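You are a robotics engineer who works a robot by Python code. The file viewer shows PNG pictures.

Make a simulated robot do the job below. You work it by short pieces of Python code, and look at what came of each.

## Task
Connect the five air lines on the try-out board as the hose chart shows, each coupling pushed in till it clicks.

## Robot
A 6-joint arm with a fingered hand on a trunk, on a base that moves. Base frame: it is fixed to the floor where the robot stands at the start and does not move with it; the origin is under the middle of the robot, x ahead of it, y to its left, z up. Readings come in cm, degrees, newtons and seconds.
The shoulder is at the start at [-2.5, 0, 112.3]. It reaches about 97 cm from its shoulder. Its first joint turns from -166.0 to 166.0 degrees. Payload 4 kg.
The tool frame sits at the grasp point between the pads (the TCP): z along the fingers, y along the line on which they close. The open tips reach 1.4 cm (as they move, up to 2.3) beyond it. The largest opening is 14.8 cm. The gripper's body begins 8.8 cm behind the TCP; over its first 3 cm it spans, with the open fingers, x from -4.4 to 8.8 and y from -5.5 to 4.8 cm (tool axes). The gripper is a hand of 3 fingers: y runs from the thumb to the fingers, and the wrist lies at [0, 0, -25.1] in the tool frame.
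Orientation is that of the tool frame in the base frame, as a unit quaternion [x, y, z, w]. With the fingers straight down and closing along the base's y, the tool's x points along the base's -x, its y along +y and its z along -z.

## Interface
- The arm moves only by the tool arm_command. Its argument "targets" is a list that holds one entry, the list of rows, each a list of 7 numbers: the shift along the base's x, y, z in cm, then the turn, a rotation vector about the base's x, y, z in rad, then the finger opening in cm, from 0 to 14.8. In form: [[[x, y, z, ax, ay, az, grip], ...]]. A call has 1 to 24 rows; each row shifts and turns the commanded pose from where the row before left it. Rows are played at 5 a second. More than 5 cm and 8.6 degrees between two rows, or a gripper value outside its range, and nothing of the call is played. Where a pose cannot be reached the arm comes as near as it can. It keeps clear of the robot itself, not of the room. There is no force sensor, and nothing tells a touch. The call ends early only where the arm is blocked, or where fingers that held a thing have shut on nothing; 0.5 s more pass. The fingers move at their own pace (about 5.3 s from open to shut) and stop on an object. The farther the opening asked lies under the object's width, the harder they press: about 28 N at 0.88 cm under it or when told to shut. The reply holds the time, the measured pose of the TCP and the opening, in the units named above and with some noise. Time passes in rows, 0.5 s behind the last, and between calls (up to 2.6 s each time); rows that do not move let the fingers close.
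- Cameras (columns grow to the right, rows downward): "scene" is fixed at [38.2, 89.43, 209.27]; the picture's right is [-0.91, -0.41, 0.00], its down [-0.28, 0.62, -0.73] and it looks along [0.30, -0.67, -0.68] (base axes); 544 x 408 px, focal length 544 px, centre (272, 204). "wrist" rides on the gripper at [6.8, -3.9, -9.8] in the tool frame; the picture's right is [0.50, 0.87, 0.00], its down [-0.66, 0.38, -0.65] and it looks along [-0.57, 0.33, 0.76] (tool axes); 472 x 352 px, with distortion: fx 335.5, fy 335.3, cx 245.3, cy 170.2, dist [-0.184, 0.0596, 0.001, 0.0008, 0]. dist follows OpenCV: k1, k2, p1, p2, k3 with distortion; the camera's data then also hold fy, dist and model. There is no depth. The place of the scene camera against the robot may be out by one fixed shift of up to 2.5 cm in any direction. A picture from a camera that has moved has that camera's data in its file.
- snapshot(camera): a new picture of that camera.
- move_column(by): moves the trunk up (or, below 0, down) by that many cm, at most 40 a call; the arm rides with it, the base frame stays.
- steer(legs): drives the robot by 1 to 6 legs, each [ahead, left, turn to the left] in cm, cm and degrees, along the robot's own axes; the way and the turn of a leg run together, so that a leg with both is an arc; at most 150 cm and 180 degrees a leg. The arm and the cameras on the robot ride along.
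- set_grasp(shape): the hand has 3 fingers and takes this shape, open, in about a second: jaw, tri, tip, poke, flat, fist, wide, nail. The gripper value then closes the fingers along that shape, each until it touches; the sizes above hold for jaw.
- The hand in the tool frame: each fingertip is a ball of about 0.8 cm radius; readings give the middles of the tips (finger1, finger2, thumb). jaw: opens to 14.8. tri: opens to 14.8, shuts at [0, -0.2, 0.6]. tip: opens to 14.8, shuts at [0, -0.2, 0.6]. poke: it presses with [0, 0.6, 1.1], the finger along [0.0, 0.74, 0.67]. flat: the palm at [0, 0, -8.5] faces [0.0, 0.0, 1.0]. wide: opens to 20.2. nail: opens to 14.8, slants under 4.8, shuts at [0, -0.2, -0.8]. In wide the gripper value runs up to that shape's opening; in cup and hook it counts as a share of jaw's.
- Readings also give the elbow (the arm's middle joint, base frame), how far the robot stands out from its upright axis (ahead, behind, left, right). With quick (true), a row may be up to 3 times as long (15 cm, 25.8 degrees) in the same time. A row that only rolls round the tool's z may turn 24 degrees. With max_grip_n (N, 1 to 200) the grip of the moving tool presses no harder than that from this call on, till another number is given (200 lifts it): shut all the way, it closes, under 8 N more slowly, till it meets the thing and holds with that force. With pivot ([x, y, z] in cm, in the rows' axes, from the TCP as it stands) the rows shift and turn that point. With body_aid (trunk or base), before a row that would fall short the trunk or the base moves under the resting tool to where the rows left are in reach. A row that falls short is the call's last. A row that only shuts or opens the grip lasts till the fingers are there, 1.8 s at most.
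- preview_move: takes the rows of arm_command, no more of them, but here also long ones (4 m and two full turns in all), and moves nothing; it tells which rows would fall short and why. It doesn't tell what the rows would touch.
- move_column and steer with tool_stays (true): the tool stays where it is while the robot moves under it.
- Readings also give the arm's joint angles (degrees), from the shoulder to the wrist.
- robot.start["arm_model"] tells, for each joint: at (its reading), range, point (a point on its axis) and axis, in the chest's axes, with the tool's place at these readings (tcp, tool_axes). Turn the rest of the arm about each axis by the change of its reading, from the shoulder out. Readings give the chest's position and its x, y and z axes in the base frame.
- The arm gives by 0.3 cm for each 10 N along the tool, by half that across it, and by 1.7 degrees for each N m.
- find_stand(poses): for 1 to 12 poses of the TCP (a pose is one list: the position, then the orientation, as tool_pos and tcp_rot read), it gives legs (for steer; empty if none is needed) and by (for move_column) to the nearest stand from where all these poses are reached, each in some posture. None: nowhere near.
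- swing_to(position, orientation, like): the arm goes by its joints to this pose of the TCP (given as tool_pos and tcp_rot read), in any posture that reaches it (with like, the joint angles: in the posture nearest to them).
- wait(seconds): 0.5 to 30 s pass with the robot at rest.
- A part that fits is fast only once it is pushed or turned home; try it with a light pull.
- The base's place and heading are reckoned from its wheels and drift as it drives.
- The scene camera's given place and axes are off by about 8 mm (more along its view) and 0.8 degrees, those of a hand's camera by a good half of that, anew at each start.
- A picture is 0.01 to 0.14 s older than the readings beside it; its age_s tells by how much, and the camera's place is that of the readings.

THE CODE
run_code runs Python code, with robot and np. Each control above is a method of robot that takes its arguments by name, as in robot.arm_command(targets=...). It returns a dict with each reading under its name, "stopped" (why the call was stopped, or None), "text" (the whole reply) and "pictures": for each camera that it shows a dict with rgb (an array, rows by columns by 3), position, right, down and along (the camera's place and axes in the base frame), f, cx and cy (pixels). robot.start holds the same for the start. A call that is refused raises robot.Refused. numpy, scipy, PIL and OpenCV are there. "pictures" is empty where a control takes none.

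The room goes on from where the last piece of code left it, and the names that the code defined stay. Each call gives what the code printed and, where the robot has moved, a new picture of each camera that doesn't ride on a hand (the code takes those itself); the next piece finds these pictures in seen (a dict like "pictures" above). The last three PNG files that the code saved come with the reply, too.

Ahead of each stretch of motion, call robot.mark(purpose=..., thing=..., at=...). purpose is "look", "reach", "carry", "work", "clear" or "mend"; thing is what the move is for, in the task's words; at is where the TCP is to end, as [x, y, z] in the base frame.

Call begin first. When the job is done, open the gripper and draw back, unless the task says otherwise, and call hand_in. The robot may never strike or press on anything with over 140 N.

Request:
begin()

```text
The code runs in /workdir/runs/start0.
clock: 0.0
tool_pos: [33.31, -9.41, 132.81]
tcp_rot: [0.0, 1.0, 0.0, 0.0]
width: 14.82
shape: jaw
fingertips: [[7.07, 4.08, 0.64], [-7.11, 4.07, 0.65], [-0.02, -8.15, 0.57]]
joint angles: [17.8, -8.4, 0.0, 83.8, 2.4, 97.2, -107.4]
elbow: [0.9, 0.8, 149.77]
trunk travel left (down, up): [-27.3, 4.4]
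robot x, y, heading: [0.18, -0.12, 0.0]
stands out: [41.5, 28.0, 36.4, 26.0]
chest position: [-5.46, 0.05, 112.71]
chest axes: [[0.9909, 0.0, -0.1349], [0.0, 1.0, 0.0], [0.1349, 0.0, 0.9909]]
at 0 s; pictures: scene
```

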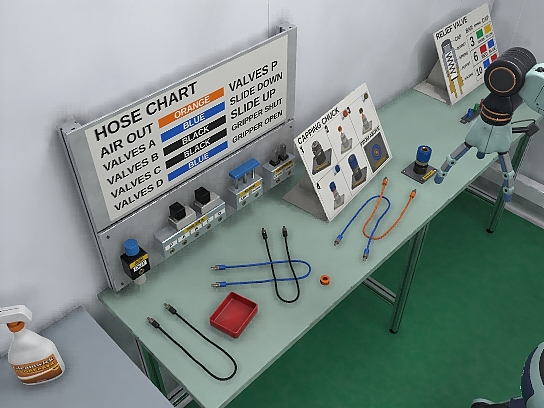

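```python
import numpy as np, cv2
from PIL import Image
print({k:v for k,v in robot.start.items() if k not in('pictures',)})
s=robot.snapshot(camera='scene')
p=s['pictures']['scene']
print({k:v for k,v in p.items() if k!='rgb'})
im=Image.fromarray(p['rgb'])
im.resize((1632,1224),Image.LANCZOS).save('s0.png')
im.crop((90,130,330,310)).resize((1440,1080),Image.LANCZOS).save('s1.png')
w=robot.snapshot(camera='wrist')
q=w['pictures']['wrist']
print({k:v for k,v in q.items() if k!='rgb'})
Image.fromarray(q['rgb']).resize((944,704),Image.LANCZOS).save('w0.png')
```

```text
{'stopped': None, 'text': 'clock: 0.0\ntool_pos: [33.31, -9.41, 132.81]\ntcp_rot: [0.0, 1.0, 0.0, 0.0]\nwidth: 14.82\nshape: jaw\nfingertips: [[7.07, 4.08, 0.64], [-7.11, 4.07, 0.65], [-0.02, -8.15, 0.57]]\njoint angles: [17.8, -8.4, 0.0, 83.8, 2.4, 97.2, -107.4]\nelbow: [0.9, 0.8, 149.77]\ntrunk travel left (down, up): [-27.3, 4.4]\nrobot x, y, heading: [0.18, -0.12, 0.0]\nstands out: [41.5, 28.0, 36.4, 26.0]\nchest position: [-5.46, 0.05, 112.71]\nchest axes: [[0.9909, 0.0, -0.1349], [0.0, 1.0, 0.0], [0.1349, 0.0, 0.9909]]', 'clock': 0.0, 'tool_pos': [33.31, -9.41, 132.81], 'tcp_rot': [0.0, 1.0, 0.0, 0.0], 'width': 14.82, 'shape': 'jaw', 'fingertips': [[7.07, 4.08, 0.64], [-7.11, 4.07, 0.65], [-0.02, -8.15, 0.57]], 'joint angles': [17.8, -8.4, 0.0, 83.8, 2.4, 97.2, -107.4], 'elbow': [0.9, 0.8, 149.77], 'trunk travel left (down, up)': [-27.3, 4.4], 'robot x, y, heading': [0.18, -0.12, 0.0], 'stands out': [41.5, 28.0, 36.4, 26.0], 'chest position': [-5.46, 0.05, 112.71], 'chest axes': [[0.9909, 0.0, -0.1349], [0.0, 1.0, 0.0], [0.1349, 0.0, 0.9909]], 'arm_model': {'at': [17.8, -8.45, 0.0, 83.83, 2.37, 97.22, -107.35], 'range': [[-164.0, 164.0], [-84.0, 118.0], [0.0, 0.0], [2.0, 147.0], [-164.0, 164.0], [-115.0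, 115.0], [-172.0, 172.0]], 'point': [[3.0, 0.0, -16.75], [3.0, 0.0, 0.0], [1.43, 0.5, 11.11], [1.35, 0.53, 37.59], [10.62, -2.45, 44.06], [32.27, -9.4, 49.99], [33.22, -9.4, 43.05]], 'axis': [[0.0, 0.0, -1.0], [0.3057, 0.9521, 0.0], [0.0, 0.0, 0.0], [0.3057, 0.9521, 0.0], [0.9213, -0.2958, 0.2523], [0.2955, 0.9545, 0.04], [0.1349, -0.0002, -0.9909]], 'slides': [False, False, False, False, False, False, False], 'tcp': [35.66, -9.4, 25.15], 'tool_axes': [[-0.9909, -0.0001, -0.1349], [0.0, 1.0, -0.0002], [0.1349, -0.0002, -0.9909]]}}
{'position': array([ 38.2 ,  89.43, 209.27]), 'right': array([-0.9106, -0.4133,  0.    ]), 'down': array([-0.2821,  0.6214, -0.731 ]), 'along': array([ 0.3021, -0.6656, -0.6824]), 'f': 544.4, 'cx': 272.0, 'cy': 204.0, 'age_s': 0.098}
{'position': array([ 26.41, -13.35, 142.55]), 'right': array([-4.993e-01,  8.664e-01,  5.000e-04]), 'down': array([0.6567, 0.3781, 0.6526]), 'along': array([ 0.5652,  0.3261, -0.7578]), 'f': 335.5, 'cx': 245.3, 'cy': 170.2, 'fy': 335.3, 'dist': array([-0.184 ,  0.0596,  0.001 ,  0.0008,  0.    ]), 'model': 'radial', 'age_s': 0.077}
at 0 s; pictures: s0.png, s1.png, w0.png
```

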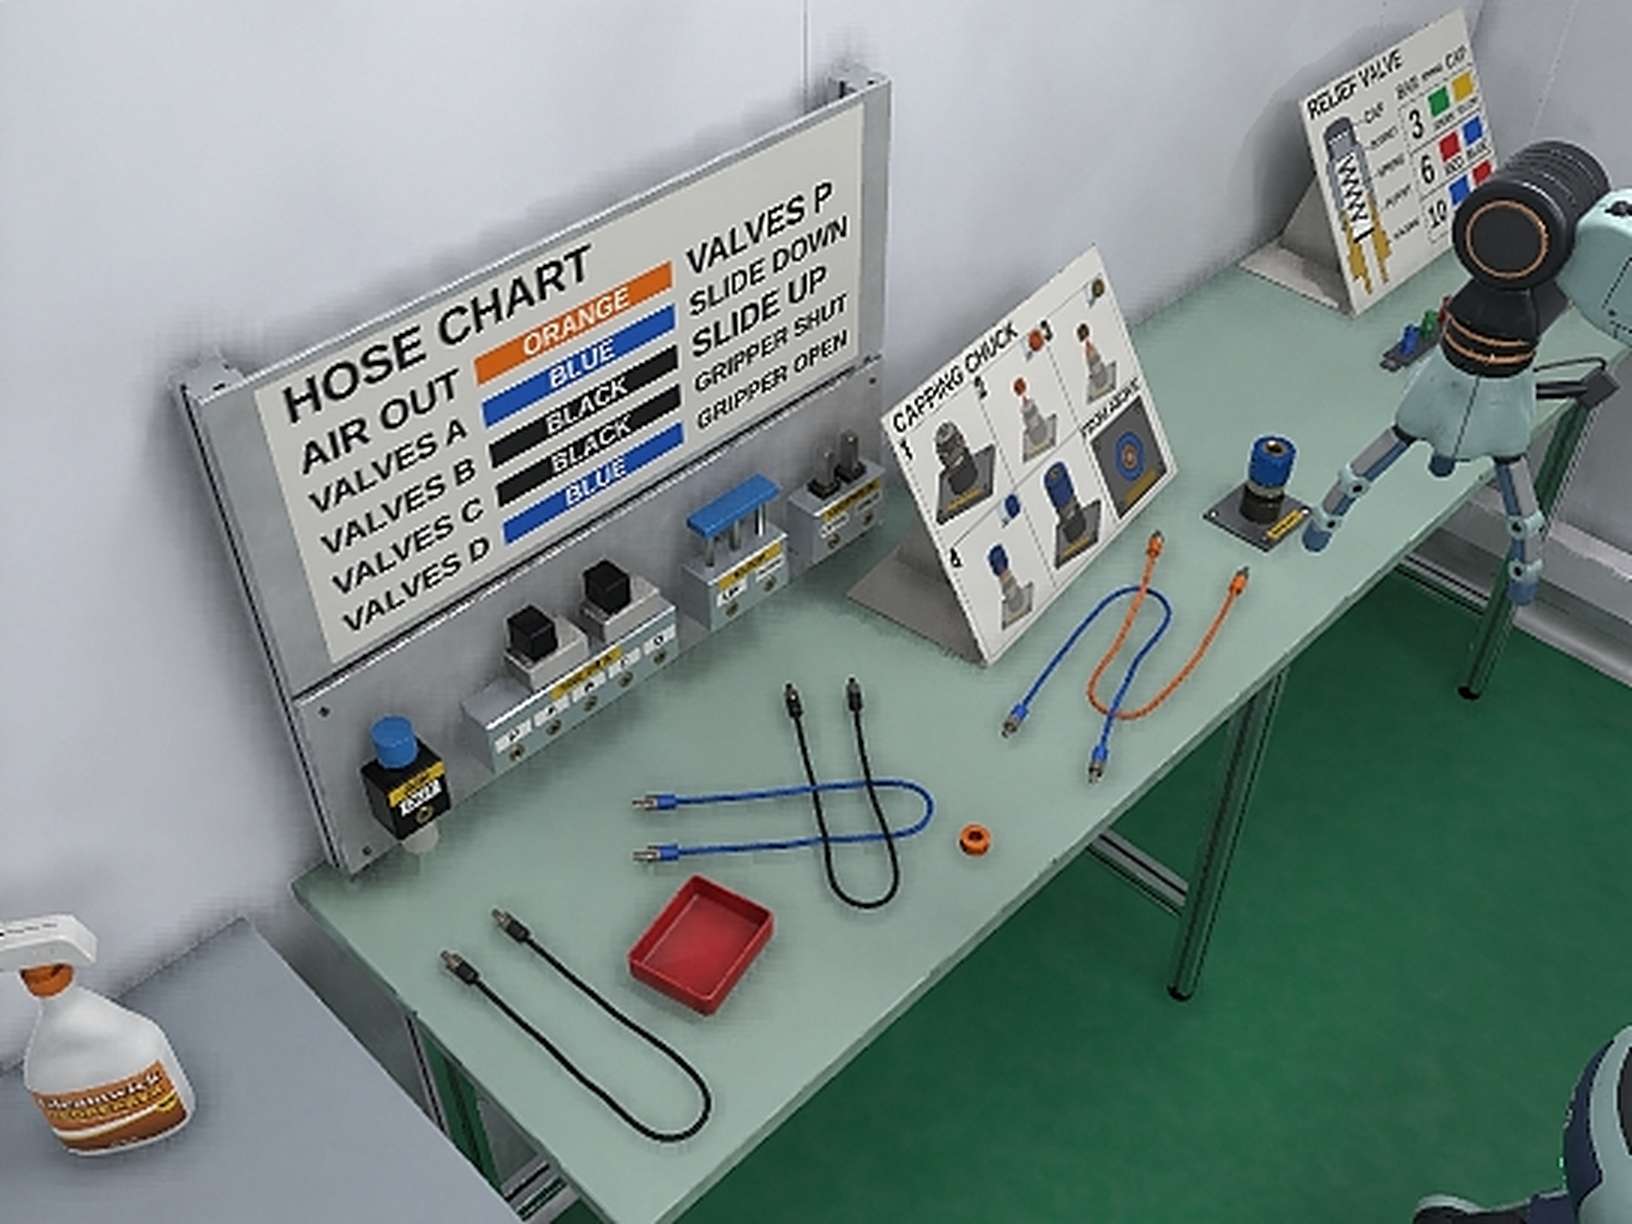

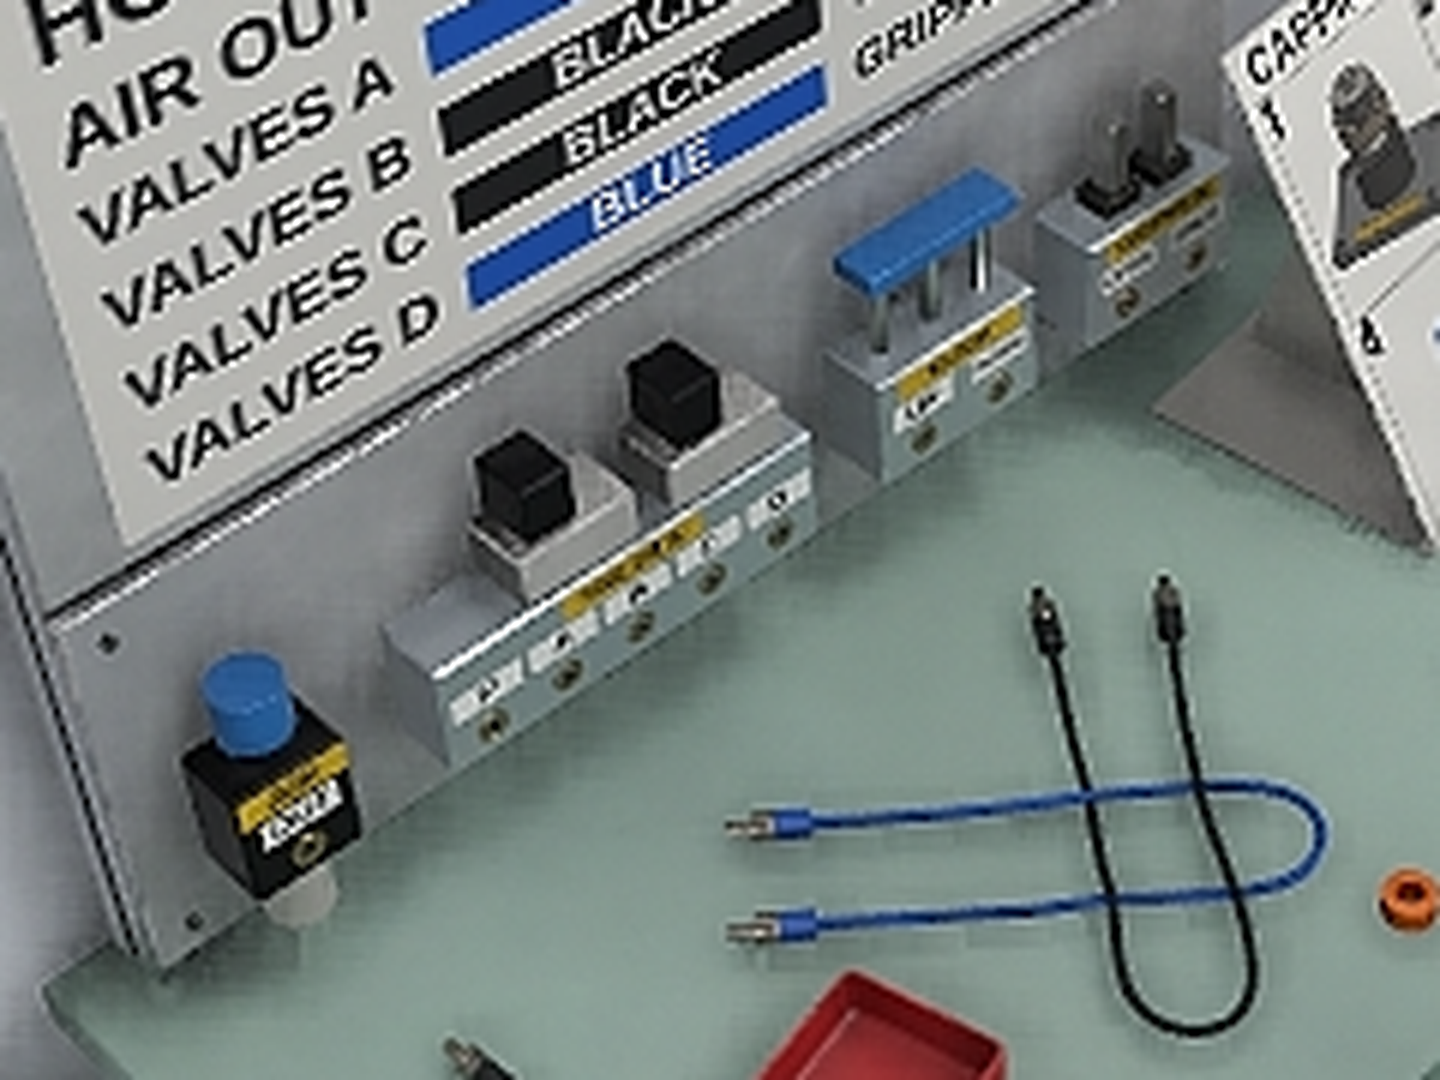

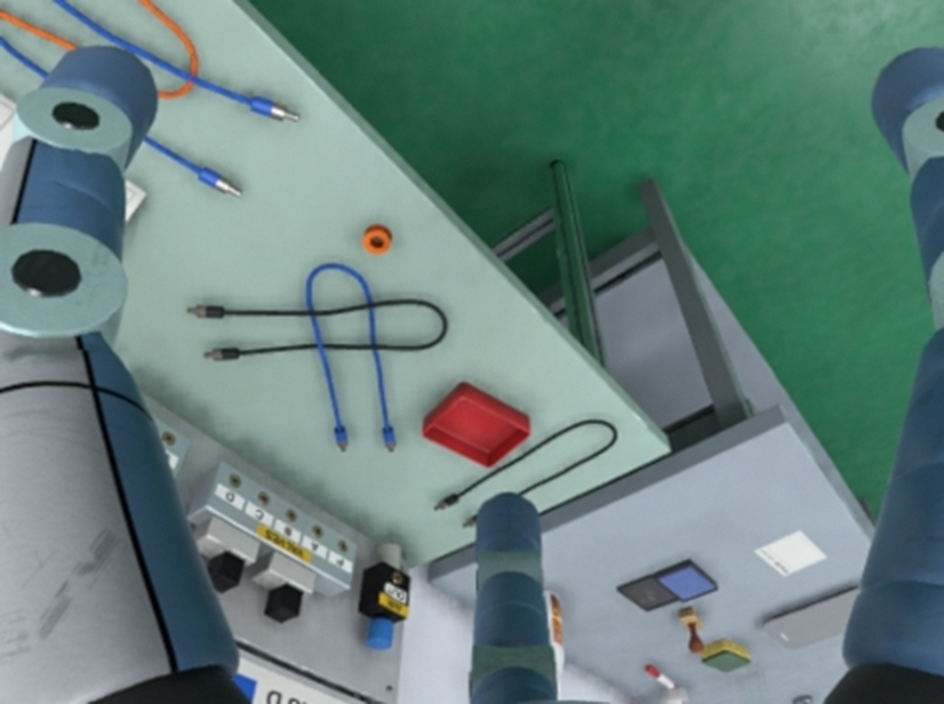

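```python
from scipy.spatial.transform import Rotation as Rot
def camR(c): return np.array([c['right'],c['down'],c['along']]).T
def Kof(c): return np.array([[c['f'],0,c['cx']],[0,c.get('fy',c['f']),c['cy']],[0,0,1.]])
def ray(c,uv):
    uv=np.array(uv,float).reshape(-1,1,2)
    d=np.array(c.get('dist',np.zeros(5)),float)
    n=cv2.undistortPointsIter(uv,Kof(c),d,None,None,(cv2.TERM_CRITERIA_COUNT|cv2.TERM_CRITERIA_EPS,50,1e-9)).reshape(2)
    v=camR(c)@np.array([n[0],n[1],1.]); return np.array(c['position'],float),v/np.linalg.norm(v)
def proj(c,P):
    P=np.atleast_2d(np.array(P,float)); X=(P-np.array(c['position']))@camR(c)
    d=np.array(c.get('dist',np.zeros(5)),float)
    uv,_=cv2.projectPoints(X,np.zeros(3),np.zeros(3),Kof(c),d); return uv.reshape(-1,2)
def tri(obs):
    A=np.zeros((3,3));b=np.zeros(3);rs=[]
    for c,uv in obs:
        o,d=ray(c,uv);M=np.eye(3)-np.outer(d,d);A+=M;b+=M@o;rs.append((o,d))
    X=np.linalg.solve(A,b)
    return X,[float(np.linalg.norm(np.cross(X-o,d))) for o,d in rs]
def onz(c,uv,z):
    o,d=ray(c,uv);return o+d*(z-o[2])/d[2]
S0=p;W0=q
def us(u,v,k): return ((u+0.5)/k-0.5,(v+0.5)/k-0.5)
pts={'ring':((975,836),(377,238)),'bn1':((1005,736),(241,192)),'bn2':((1093,781),(299,118)),
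'km1':((789,684),(205,355)),'km2':((853,678),(188,311)),'bm1':((633,803),(343,450)),'bm2':((633,856),(391,450)),
'kl1':((494,911),(436,508)),'kl2':((443,953),(465,524)),'OUT':((424,814),(397,579)),'P':((517,752),(343,547)),'A':((554,727),(318,531)),
'B':((590,703),(291,515)),'C':((626,679),(263,498)),'D':((660,657),(235,481)),'UP':((732,608),(168,438))}
np.set_printoptions(precision=2,suppress=True)
for k,(a,b) in pts.items():
    X,r=tri([(S0,us(*a,3)),(W0,us(*b,2))]);print(k,X,np.round(r,2))
Image.fromarray(q['rgb']).resize((1888,1408),Image.LANCZOS).save('w0.png')
im.crop((310,150,450,280)).resize((1260,1170),Image.LANCZOS).save('s1.png')
im.crop((130,210,350,400)).resize((1320,1140),Image.LANCZOS).save('s2.png')
```

```text
ring [63.94 -6.23 87.03] [1.84 1.84]
bn1 [ 66.   -20.13  86.26] [1.8 1.8]
bn2 [ 55.78 -17.53  87.11] [1.82 1.82]
km1 [ 89.5  -17.89  85.9 ] [1.68 1.68]
km2 [ 83.65 -21.36  86.05] [1.7 1.7]
bm1 [96.44  3.1  86.24] [1.46 1.46]
bm2 [93.27  8.7  86.13] [1.47 1.47]
kl1 [101.71  19.65  86.31] [1.43 1.43]
kl2 [103.44  25.36  86.14] [1.44 1.44]
OUT [109.2   17.83  94.64] [1.2 1.2]
P [105.51   8.04  94.6 ] [1.32 1.32]
A [104.05   3.82  94.41] [1.41 1.41]
B [102.63  -0.45  94.27] [1.41 1.41]
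C [101.08  -4.74  94.22] [1.43 1.43]
D [99.54 -8.84 94.2 ] [1.42 1.42]
UP [ 96.25 -18.22  94.02] [1.54 1.54]
at 0 s; pictures: w0.png, s1.png, s2.png
```

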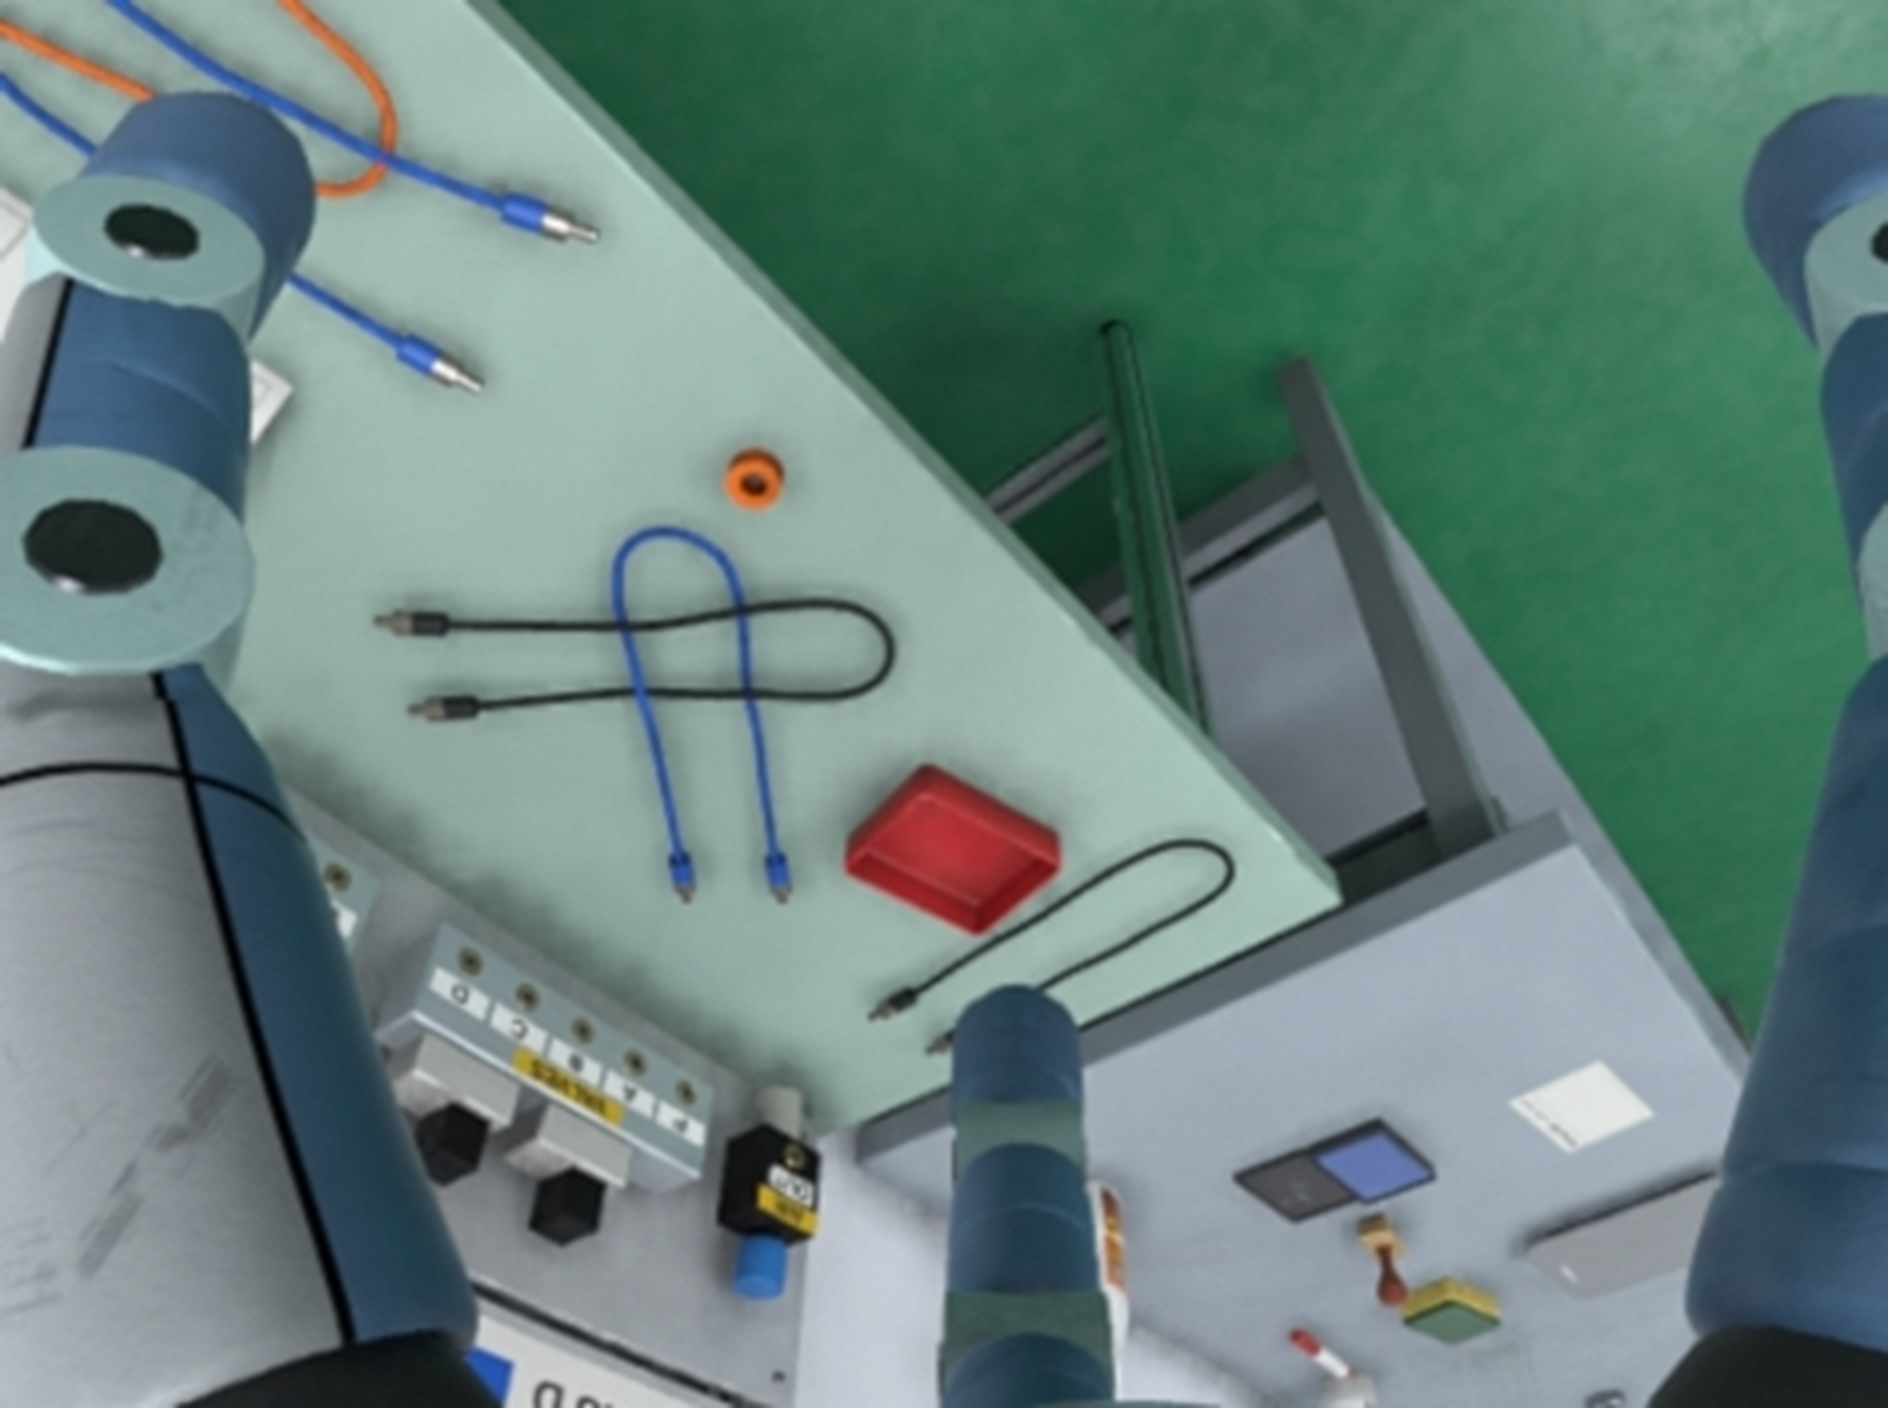

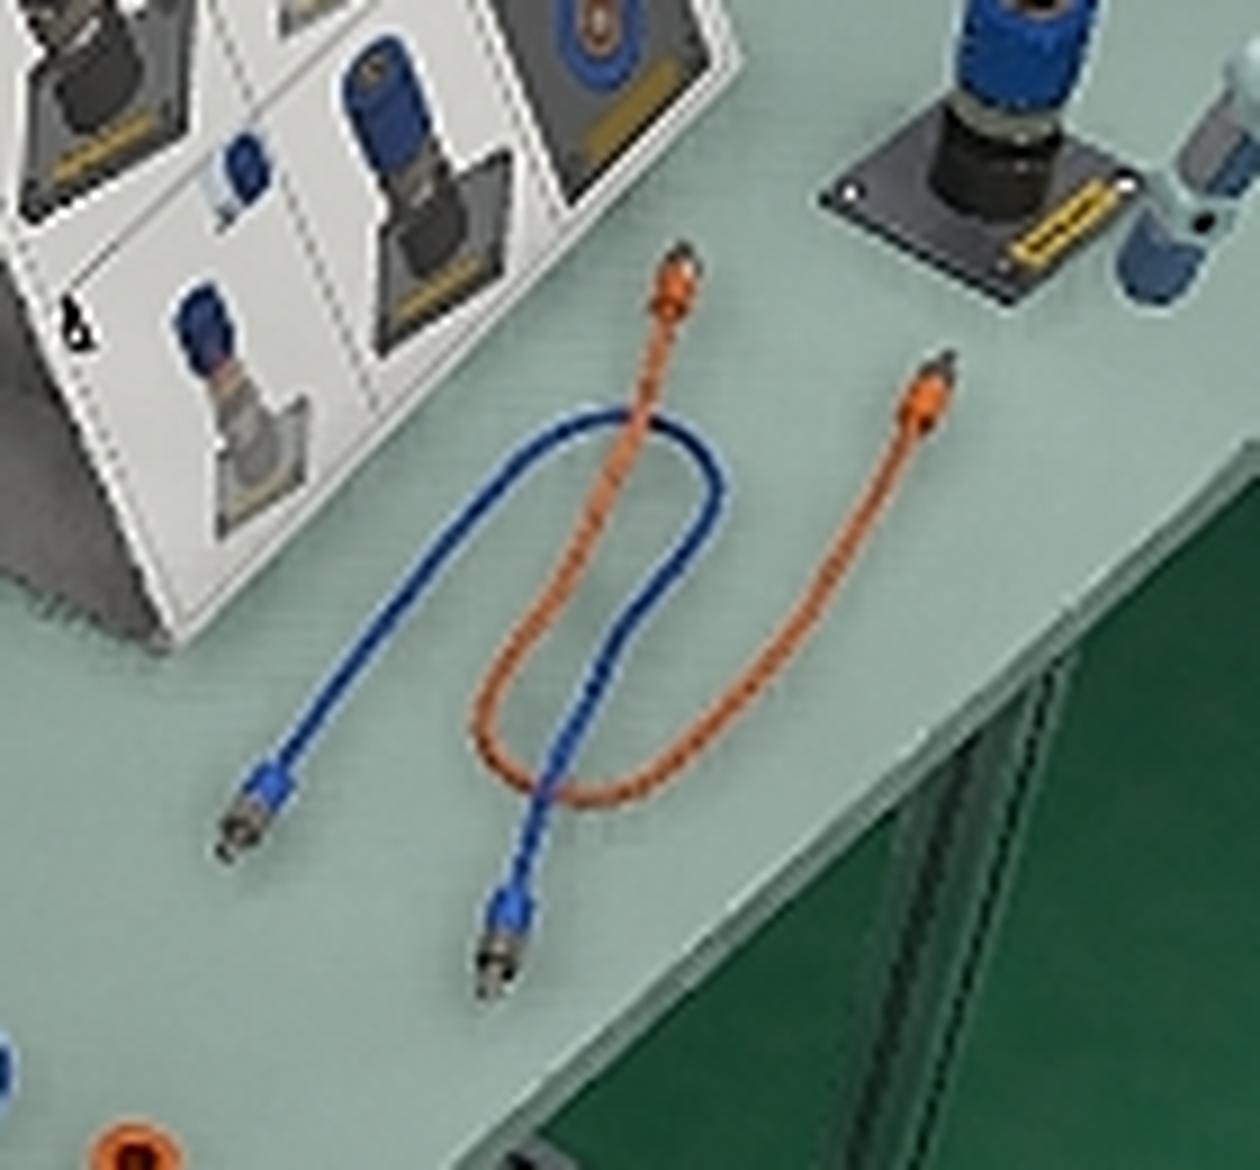

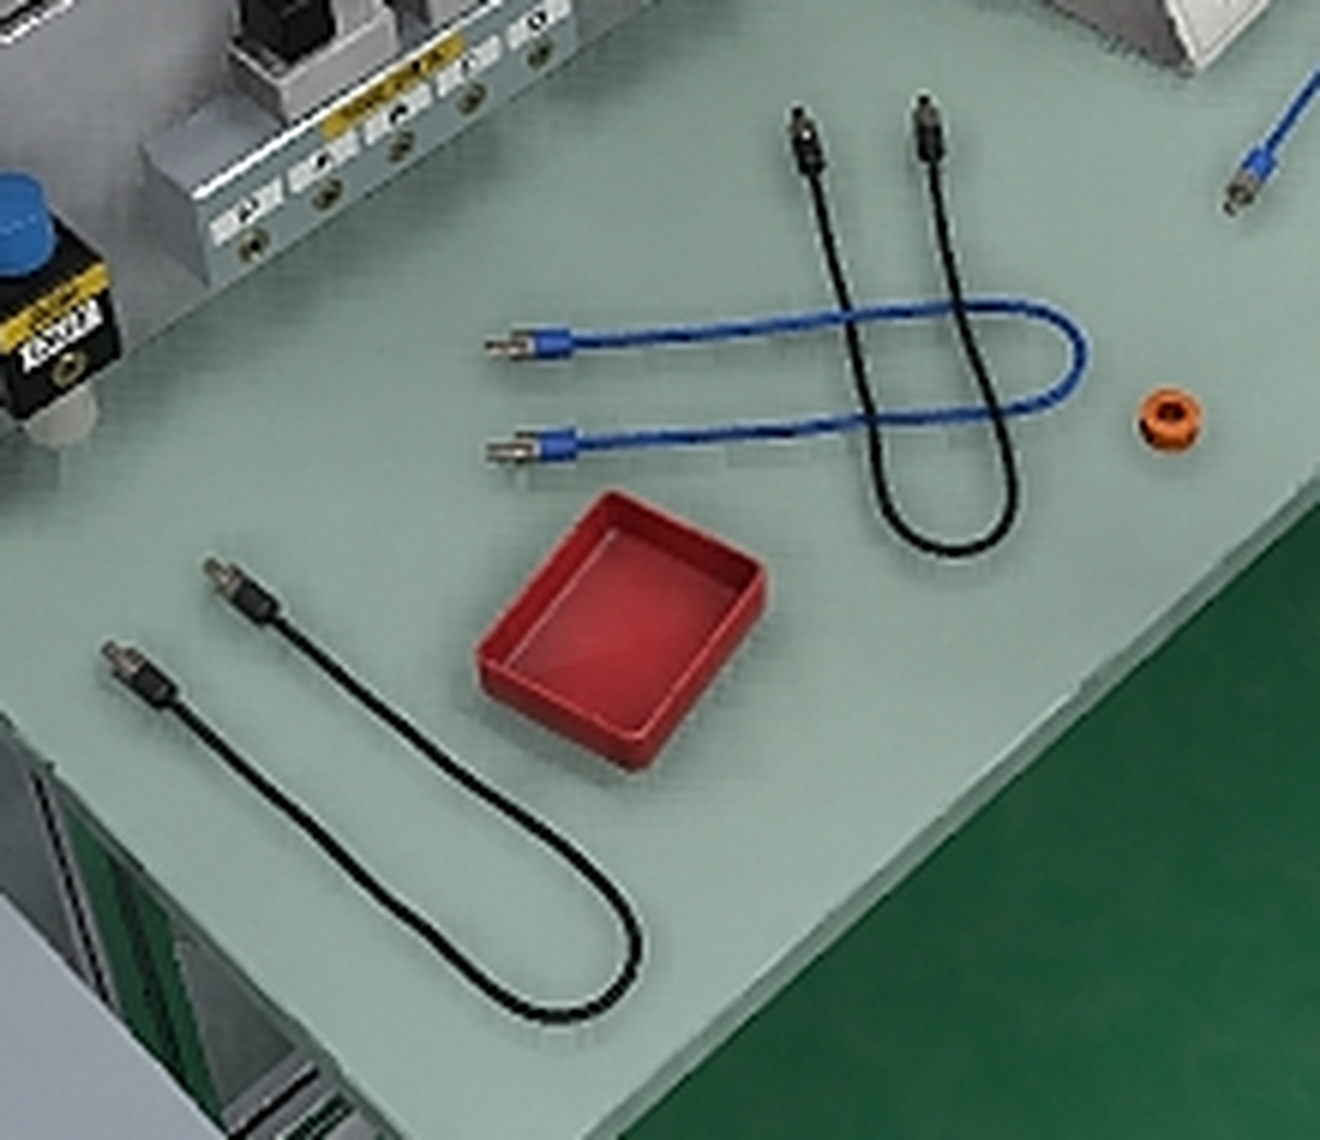

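```python
from scipy.optimize import least_squares
def avgshot(cam,n=6):
    ims=[];rs=[]
    for i in range(n):
        r=robot.snapshot(camera=cam);c=r['pictures'][cam];ims.append(c['rgb'].astype(float));rs.append(r)
    c=dict(c);c['rgb']=np.mean(ims,0).round().astype(np.uint8)
    return c,rs
S0,rs=avgshot('scene',8)
print(rs[0]['text']); print([r.get('tool_pos') for r in rs])
W0,rs=avgshot('wrist',8)
for r in rs: print(r['pictures']['wrist']['position'],np.round(r['pictures']['wrist']['along']*100,2),r.get('clock'))
def crop(c,box,k,name):
    Image.fromarray(c['rgb']).crop(box).resize(((box[2]-box[0])*k,(box[3]-box[1])*k),Image.BICUBIC).save(name)
crop(S0,(410,30,544,220),7,'a.png')
crop(S0,(215,120,315,220),12,'b.png')
tips=np.array([[26.24,-5.33,132.17],[40.42,-5.34,132.16],[33.33,-17.56,132.24]])
print(proj(S0,tips)*3+1)
```

```text
taken
[None, None, None, None, None, None, None, None]
[ 26.41 -13.35 142.55] [ 56.52  32.61 -75.78] None
[ 26.41 -13.35 142.55] [ 56.52  32.61 -75.78] None
[ 26.41 -13.35 142.55] [ 56.52  32.61 -75.78] None
[ 26.41 -13.35 142.55] [ 56.52  32.61 -75.78] None
[ 26.41 -13.35 142.55] [ 56.52  32.61 -75.78] None
[ 26.41 -13.35 142.55] [ 56.52  32.61 -75.78] None
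[ 26.41 -13.35 142.55] [ 56.52  32.61 -75.78] None
[ 26.41 -13.35 142.55] [ 56.52  32.61 -75.78] None
[[1546.44  625.39]
 [1338.34  568.81]
 [1466.69  495.48]]
at 0 s; pictures: a.png, b.png
```

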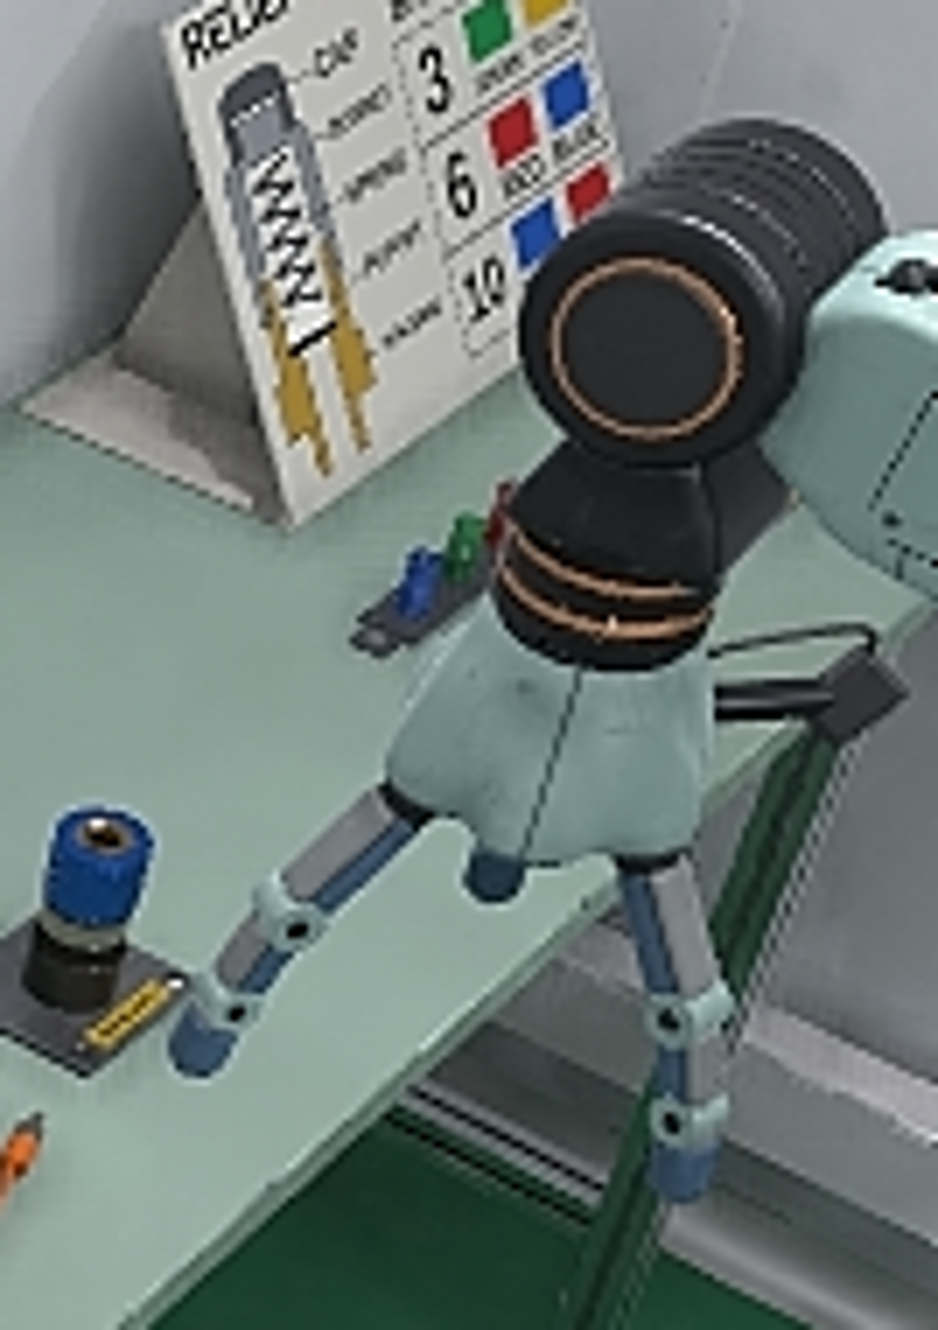

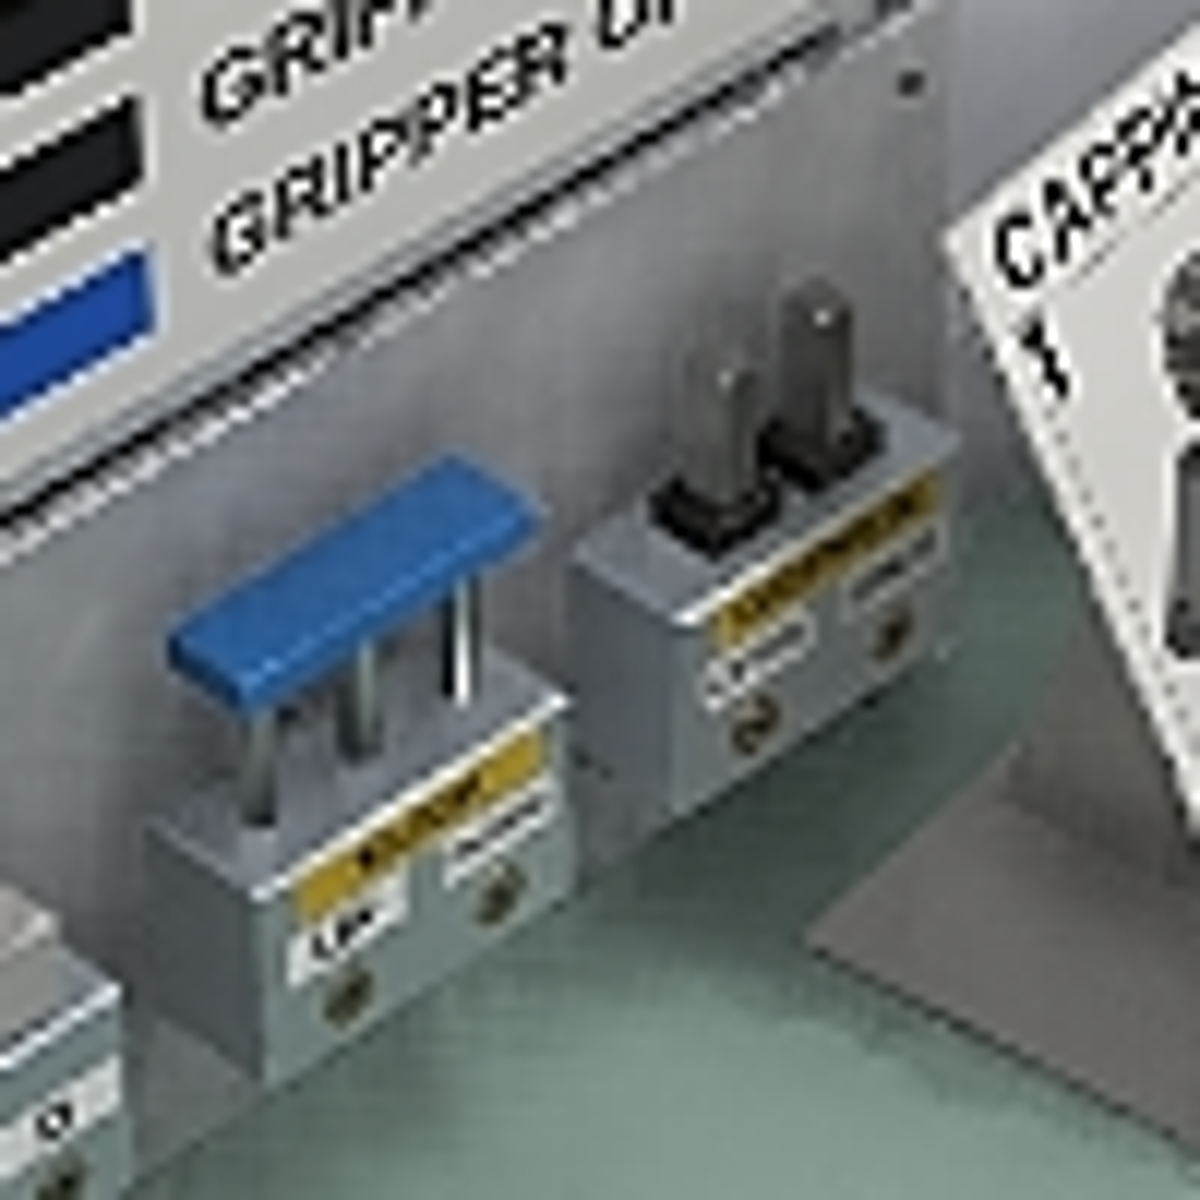

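```python
def corr(c,x):
    # x: shift(3) and rotvec(3) in camera axes
    R=camR(c);U,_,Vt=np.linalg.svd(R);R=U@Vt
    R2=R@Rot.from_rotvec(x[3:6]).as_matrix();d=dict(c)
    d['position']=np.array(c['position'])+R@x[:3];d['right'],d['down'],d['along']=R2.T
    return d
def cu(box,k,u,v): return (box[0]+(u+.5)/k-.5,box[1]+(v+.5)/k-.5)
tipuv=np.array([cu((410,30),7,686,1174),cu((410,30),7,197,1050),cu((410,30),7,494,875)])
names=list(pts)
X0=np.array([tri([(S0,us(*pts[k][0],3)),(W0,us(*pts[k][1],2))])[0] for k in names])
def res(x):
    Sc=corr(S0,x[:6]);Wc=corr(W0,x[6:12]);zt,zp=x[12:14];X=x[14:].reshape(-1,3)
    r=[(proj(Sc,X)-np.array([us(*pts[k][0],3) for k in names])).ravel()/0.6,(proj(Wc,X)-np.array([us(*pts[k][1],2) for k in names])).ravel()/0.6,
       (proj(Sc,tips)-tipuv).ravel()/0.8,x[:3]/1.6,x[3:6]/0.01,x[6:9]/0.35,x[9:12]/0.006,(X[1:9,2]-zt)/0.15,(X[9:,2]-zp)/0.05]
    return np.concatenate(r)
o=least_squares(res,np.r_[np.zeros(12),86,94,X0.ravel()])
x=o.x;print(o.cost,x[:3],np.degrees(x[3:6]),x[6:9],np.degrees(x[9:12]),x[12:14])
XS=x[:6].copy();XW=x[6:12].copy();ZT=x[12];ZP=x[13]
Xs=dict(zip(names,x[14:].reshape(-1,3)))
Sc=corr(S0,XS)
Xs['DOWN']=onz(Sc,cu((215,120),12,500,895),ZP);Xs['G1']=onz(Sc,cu((215,120),12,757,724),ZP);Xs['G2']=onz(Sc,cu((215,120),12,893,634),ZP)
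PN=['OUT','P','A','B','C','D','UP','DOWN','G1','G2']
Pp=np.array([Xs[k] for k in PN]);d=np.linalg.svd(Pp[:,:2]-Pp[:,:2].mean(0))[2][0];d*=np.sign(d[1])
L=np.r_[d,0];F=np.array([L[1],-L[0],0]);print('yaw',np.degrees(np.arctan2(F[1],F[0])))
O=Xs['OUT'].copy();O[2]=0
def tob(P): P=np.array(P)-O; return np.stack([P@F,P@L,P[...,2]],-1)
def fromb(b): b=np.array(b,float); return O+b[...,0:1]*F+b[...,1:2]*L+b[...,2:3]*np.array([0,0,1.])
for k in Xs: print(k,Xs[k],tob(Xs[k]))
for k,uv in {'edge1':(660,1210),'edge2':(1280,650),'edge3':(1460,490),'corner':(292,880),'signFL':(988,666),'signFR':(1178,470),'signBL':(847,594)}.items(): print(k,tob(onz(Sc,us(*uv,3),ZT-0.7)))
print('robot',tob([0,0,0]))
def topview(c,name,z=None,fr=(-55,15),lr=(-100,25),k=12):
    z=ZT-0.3 if z is None else z
    ff=np.arange(fr[1],fr[0],-1/k);ll=np.arange(lr[1],lr[0],-1/k)
    LL,FF=np.meshgrid(ll,ff);P=fromb(np.stack([FF,LL,np.full_like(FF,z)],-1).reshape(-1,3))
    X=(P-c['position'])@camR(c);xn=X[:,0]/X[:,2];yn=X[:,1]/X[:,2];r2=xn**2+yn**2
    k1,k2,p1,p2,_=c.get('dist',np.zeros(5));g=1+k1*r2+k2*r2**2
    u=(xn*g+2*p1*xn*yn+p2*(r2+2*xn**2))*c['f']+c['cx'];v=(yn*g+p1*(r2+2*yn**2)+2*p2*xn*yn)*c.get('fy',c['f'])+c['cy']
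    u[X[:,2]<1]=-99
    im=cv2.remap(np.ascontiguousarray(c['rgb']),u.reshape(FF.shape).astype('f4'),v.reshape(FF.shape).astype('f4'),cv2.INTER_CUBIC)
    ov=im.copy()
    for f in range(int(np.ceil(fr[0]/10))*10,int(fr[1])+1,10):
        y=int((fr[1]-f)*k);cv2.line(ov,(0,y),(im.shape[1],y),(255,255,0),1);cv2.putText(im,str(f),(2,y-2),0,0.5,(255,255,0),1);cv2.putText(ov,str(f),(2,y-2),0,0.5,(255,255,0),1)
    for l in range(int(np.ceil(lr[0]/10))*10,int(lr[1])+1,10):
        x=int((lr[1]-l)*k);cv2.line(ov,(x,0),(x,im.shape[0]),(255,255,0),1);cv2.putText(im,str(l),(x+2,14),0,0.5,(255,255,0),1);cv2.putText(ov,str(l),(x+2,14),0,0.5,(255,255,0),1)
    Image.fromarray(cv2.addWeighted(im,.6,ov,.4,0)).save(name)
topview(Sc,'top.png')
```

```text
6.520711422321747 [0.61 0.64 0.25] [-0.56  0.51  0.56] [-0.24  0.25  0.2 ] [-0.09 -0.07 -0.17] [86.4  94.73]
yaw -21.264081834704058
ring [62.89 -5.74 86.59] [-33.04 -38.17  86.59]
bn1 [ 64.62 -19.39  86.36] [-26.48 -50.27  86.36]
bn2 [ 54.81 -17.02  86.42] [-36.48 -51.62  86.42]
km1 [ 87.52 -17.1   86.42] [ -5.97 -39.83  86.42]
km2 [ 81.82 -20.51  86.45] [-10.04 -45.07  86.45]
bm1 [94.82  3.41 86.43] [ -6.6  -18.06  86.43]
bm2 [91.75  8.97 86.35] [-11.48 -14.    86.35]
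kl1 [100.29  19.75  86.4 ] [-7.44 -0.86 86.4 ]
kl2 [102.01  25.42  86.34] [-7.88  5.05 86.34]
OUT [107.53  17.85  94.73] [ 0.    0.   94.73]
P [103.72   8.2   94.74] [ -0.05 -10.38  94.74]
A [102.1    4.07  94.73] [ -0.07 -14.81  94.73]
B [100.54  -0.09  94.72] [ -0.01 -19.25  94.72]
C [98.92 -4.28 94.72] [  0.   -23.75  94.72]
D [97.34 -8.29 94.73] [ -0.02 -28.06  94.73]
UP [ 93.83 -17.36  94.73] [  0.   -37.79  94.73]
DOWN [ 91.9  -22.24  94.73] [ -0.02 -43.03  94.73]
G1 [ 88.47 -31.05  94.73] [ -0.02 -52.48  94.73]
G2 [ 86.57 -35.9   94.73] [ -0.03 -57.7   94.73]
edge1 [-39.36   7.06  85.7 ]
edge2 [-38.93 -80.81  85.7 ]
edge3 [ -38.99 -118.75   85.7 ]
corner [ 9.29 10.03 85.7 ]
signFL [-18.43 -57.03  85.7 ]
signFR [-13.06 -98.3   85.7 ]
signBL [ -0.11 -54.54  85.7 ]
robot [-93.73 -55.63   0.  ]
at 0 s; pictures: top.png
```

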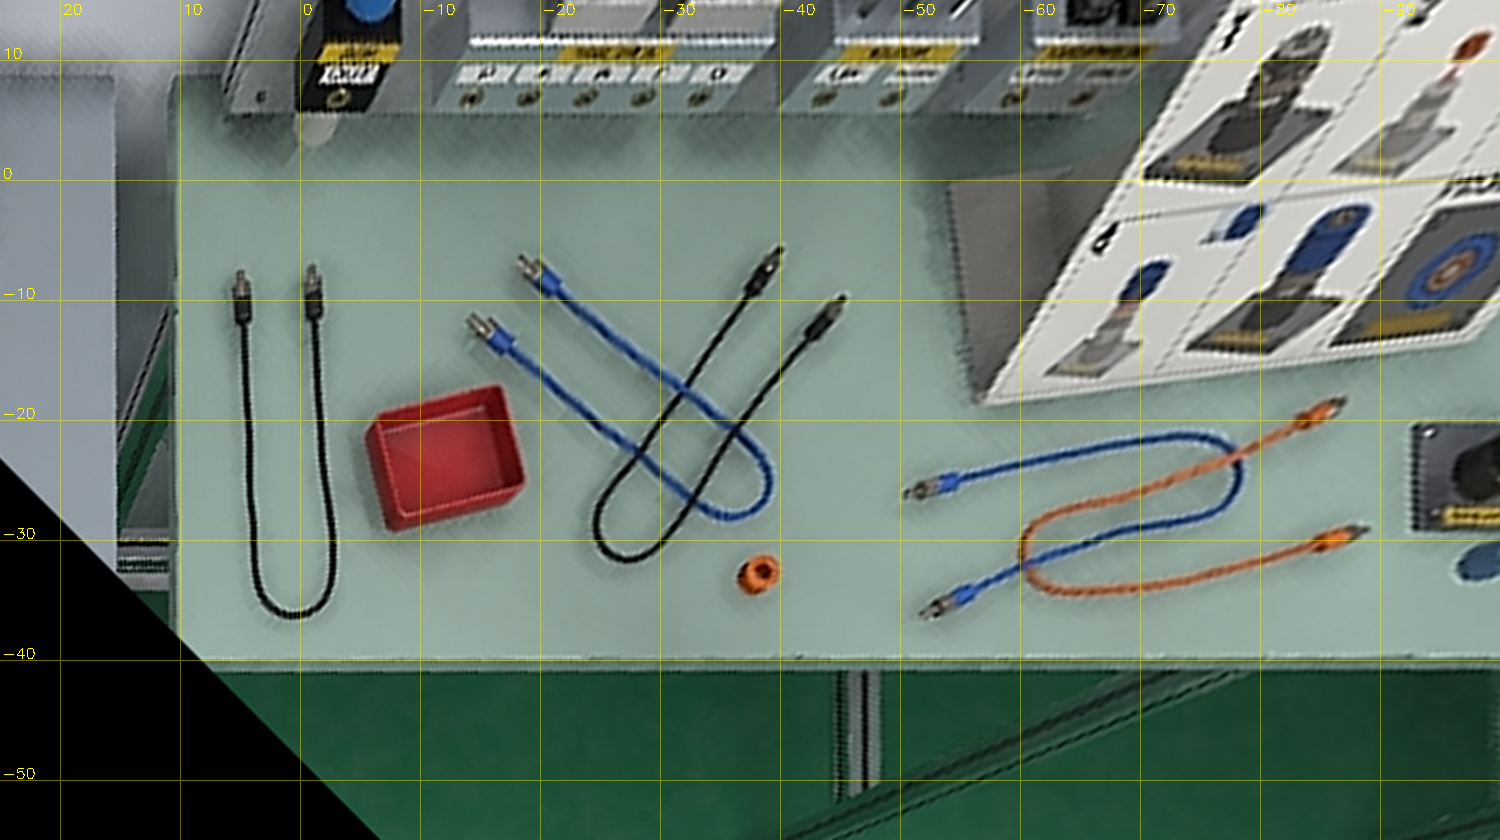

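```python
crop(S0,(270,70,400,230),8,'a.png')
bl=onz(Sc,us(988,666,3),ZT-0.7);br=onz(Sc,us(1178,470,3),ZT-0.7)
e=(br-bl)/np.linalg.norm(br-bl)
def onplane(c,uv,P0,n):
    o,d=ray(c,uv);return o+d*((P0-o)@n)/(d@n)
tl=onplane(Sc,us(882,418,3),bl,e);tr=onplane(Sc,us(1092,243,3),br,e)
print(tob(bl),tob(br),tob(tl),tob(tr))
def f(x):
    b=np.array([x[0],x[1],ZT-0.7]);e=np.array([np.cos(x[2]),np.sin(x[2]),0]);n=np.array([-e[1],e[0],0]);up=n*x[4]+np.array([0,0,x[5]])
    f.P=np.array([b,b+e*x[3],b+up,b+e*x[3]+up])
    return (proj(Sc,f.P)-np.array([us(988,666,3),us(1178,470,3),us(882,418,3),us(1092,243,3)])).ravel()
o=least_squares(f,[bl[0],bl[1],np.arctan2(e[1],e[0]),40,10,25]);print(o.x,f(o.x));print(tob(f.P))
for k,uv in {'panelTL':(200,398),'panelTR':(888,82),'panelBL':(355,873),'panelML':(297,700),'panelMR':(880,358)}.items(): print(k,tob(onplane(Sc,us(*uv,3),fromb([4.6,0,0]),F)))
```

```text
[-18.43 -57.03  85.7 ] [-13.06 -98.3   85.7 ] [ -3.92 -55.14 111.5 ] [  2.1  -96.33 111.14]
[ 69.56 -28.72  -1.81  41.35  14.92  25.65] [ 0.44 -0.12 -0.44  0.08 -0.43  0.07  0.44 -0.03]
[[-18.5  -57.17  85.7 ]
 [-12.98 -98.15  85.7 ]
 [ -3.71 -55.18 111.34]
 [  1.81 -96.16 111.34]]
panelTL [  4.6    6.11 141.2 ]
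panelTR [  4.6  -63.87 140.6 ]
panelBL [ 4.6   5.88 87.24]
panelML [  4.6    6.1  110.65]
panelMR [  4.6  -63.94 110.13]
at 0 s; pictures: a.png
```

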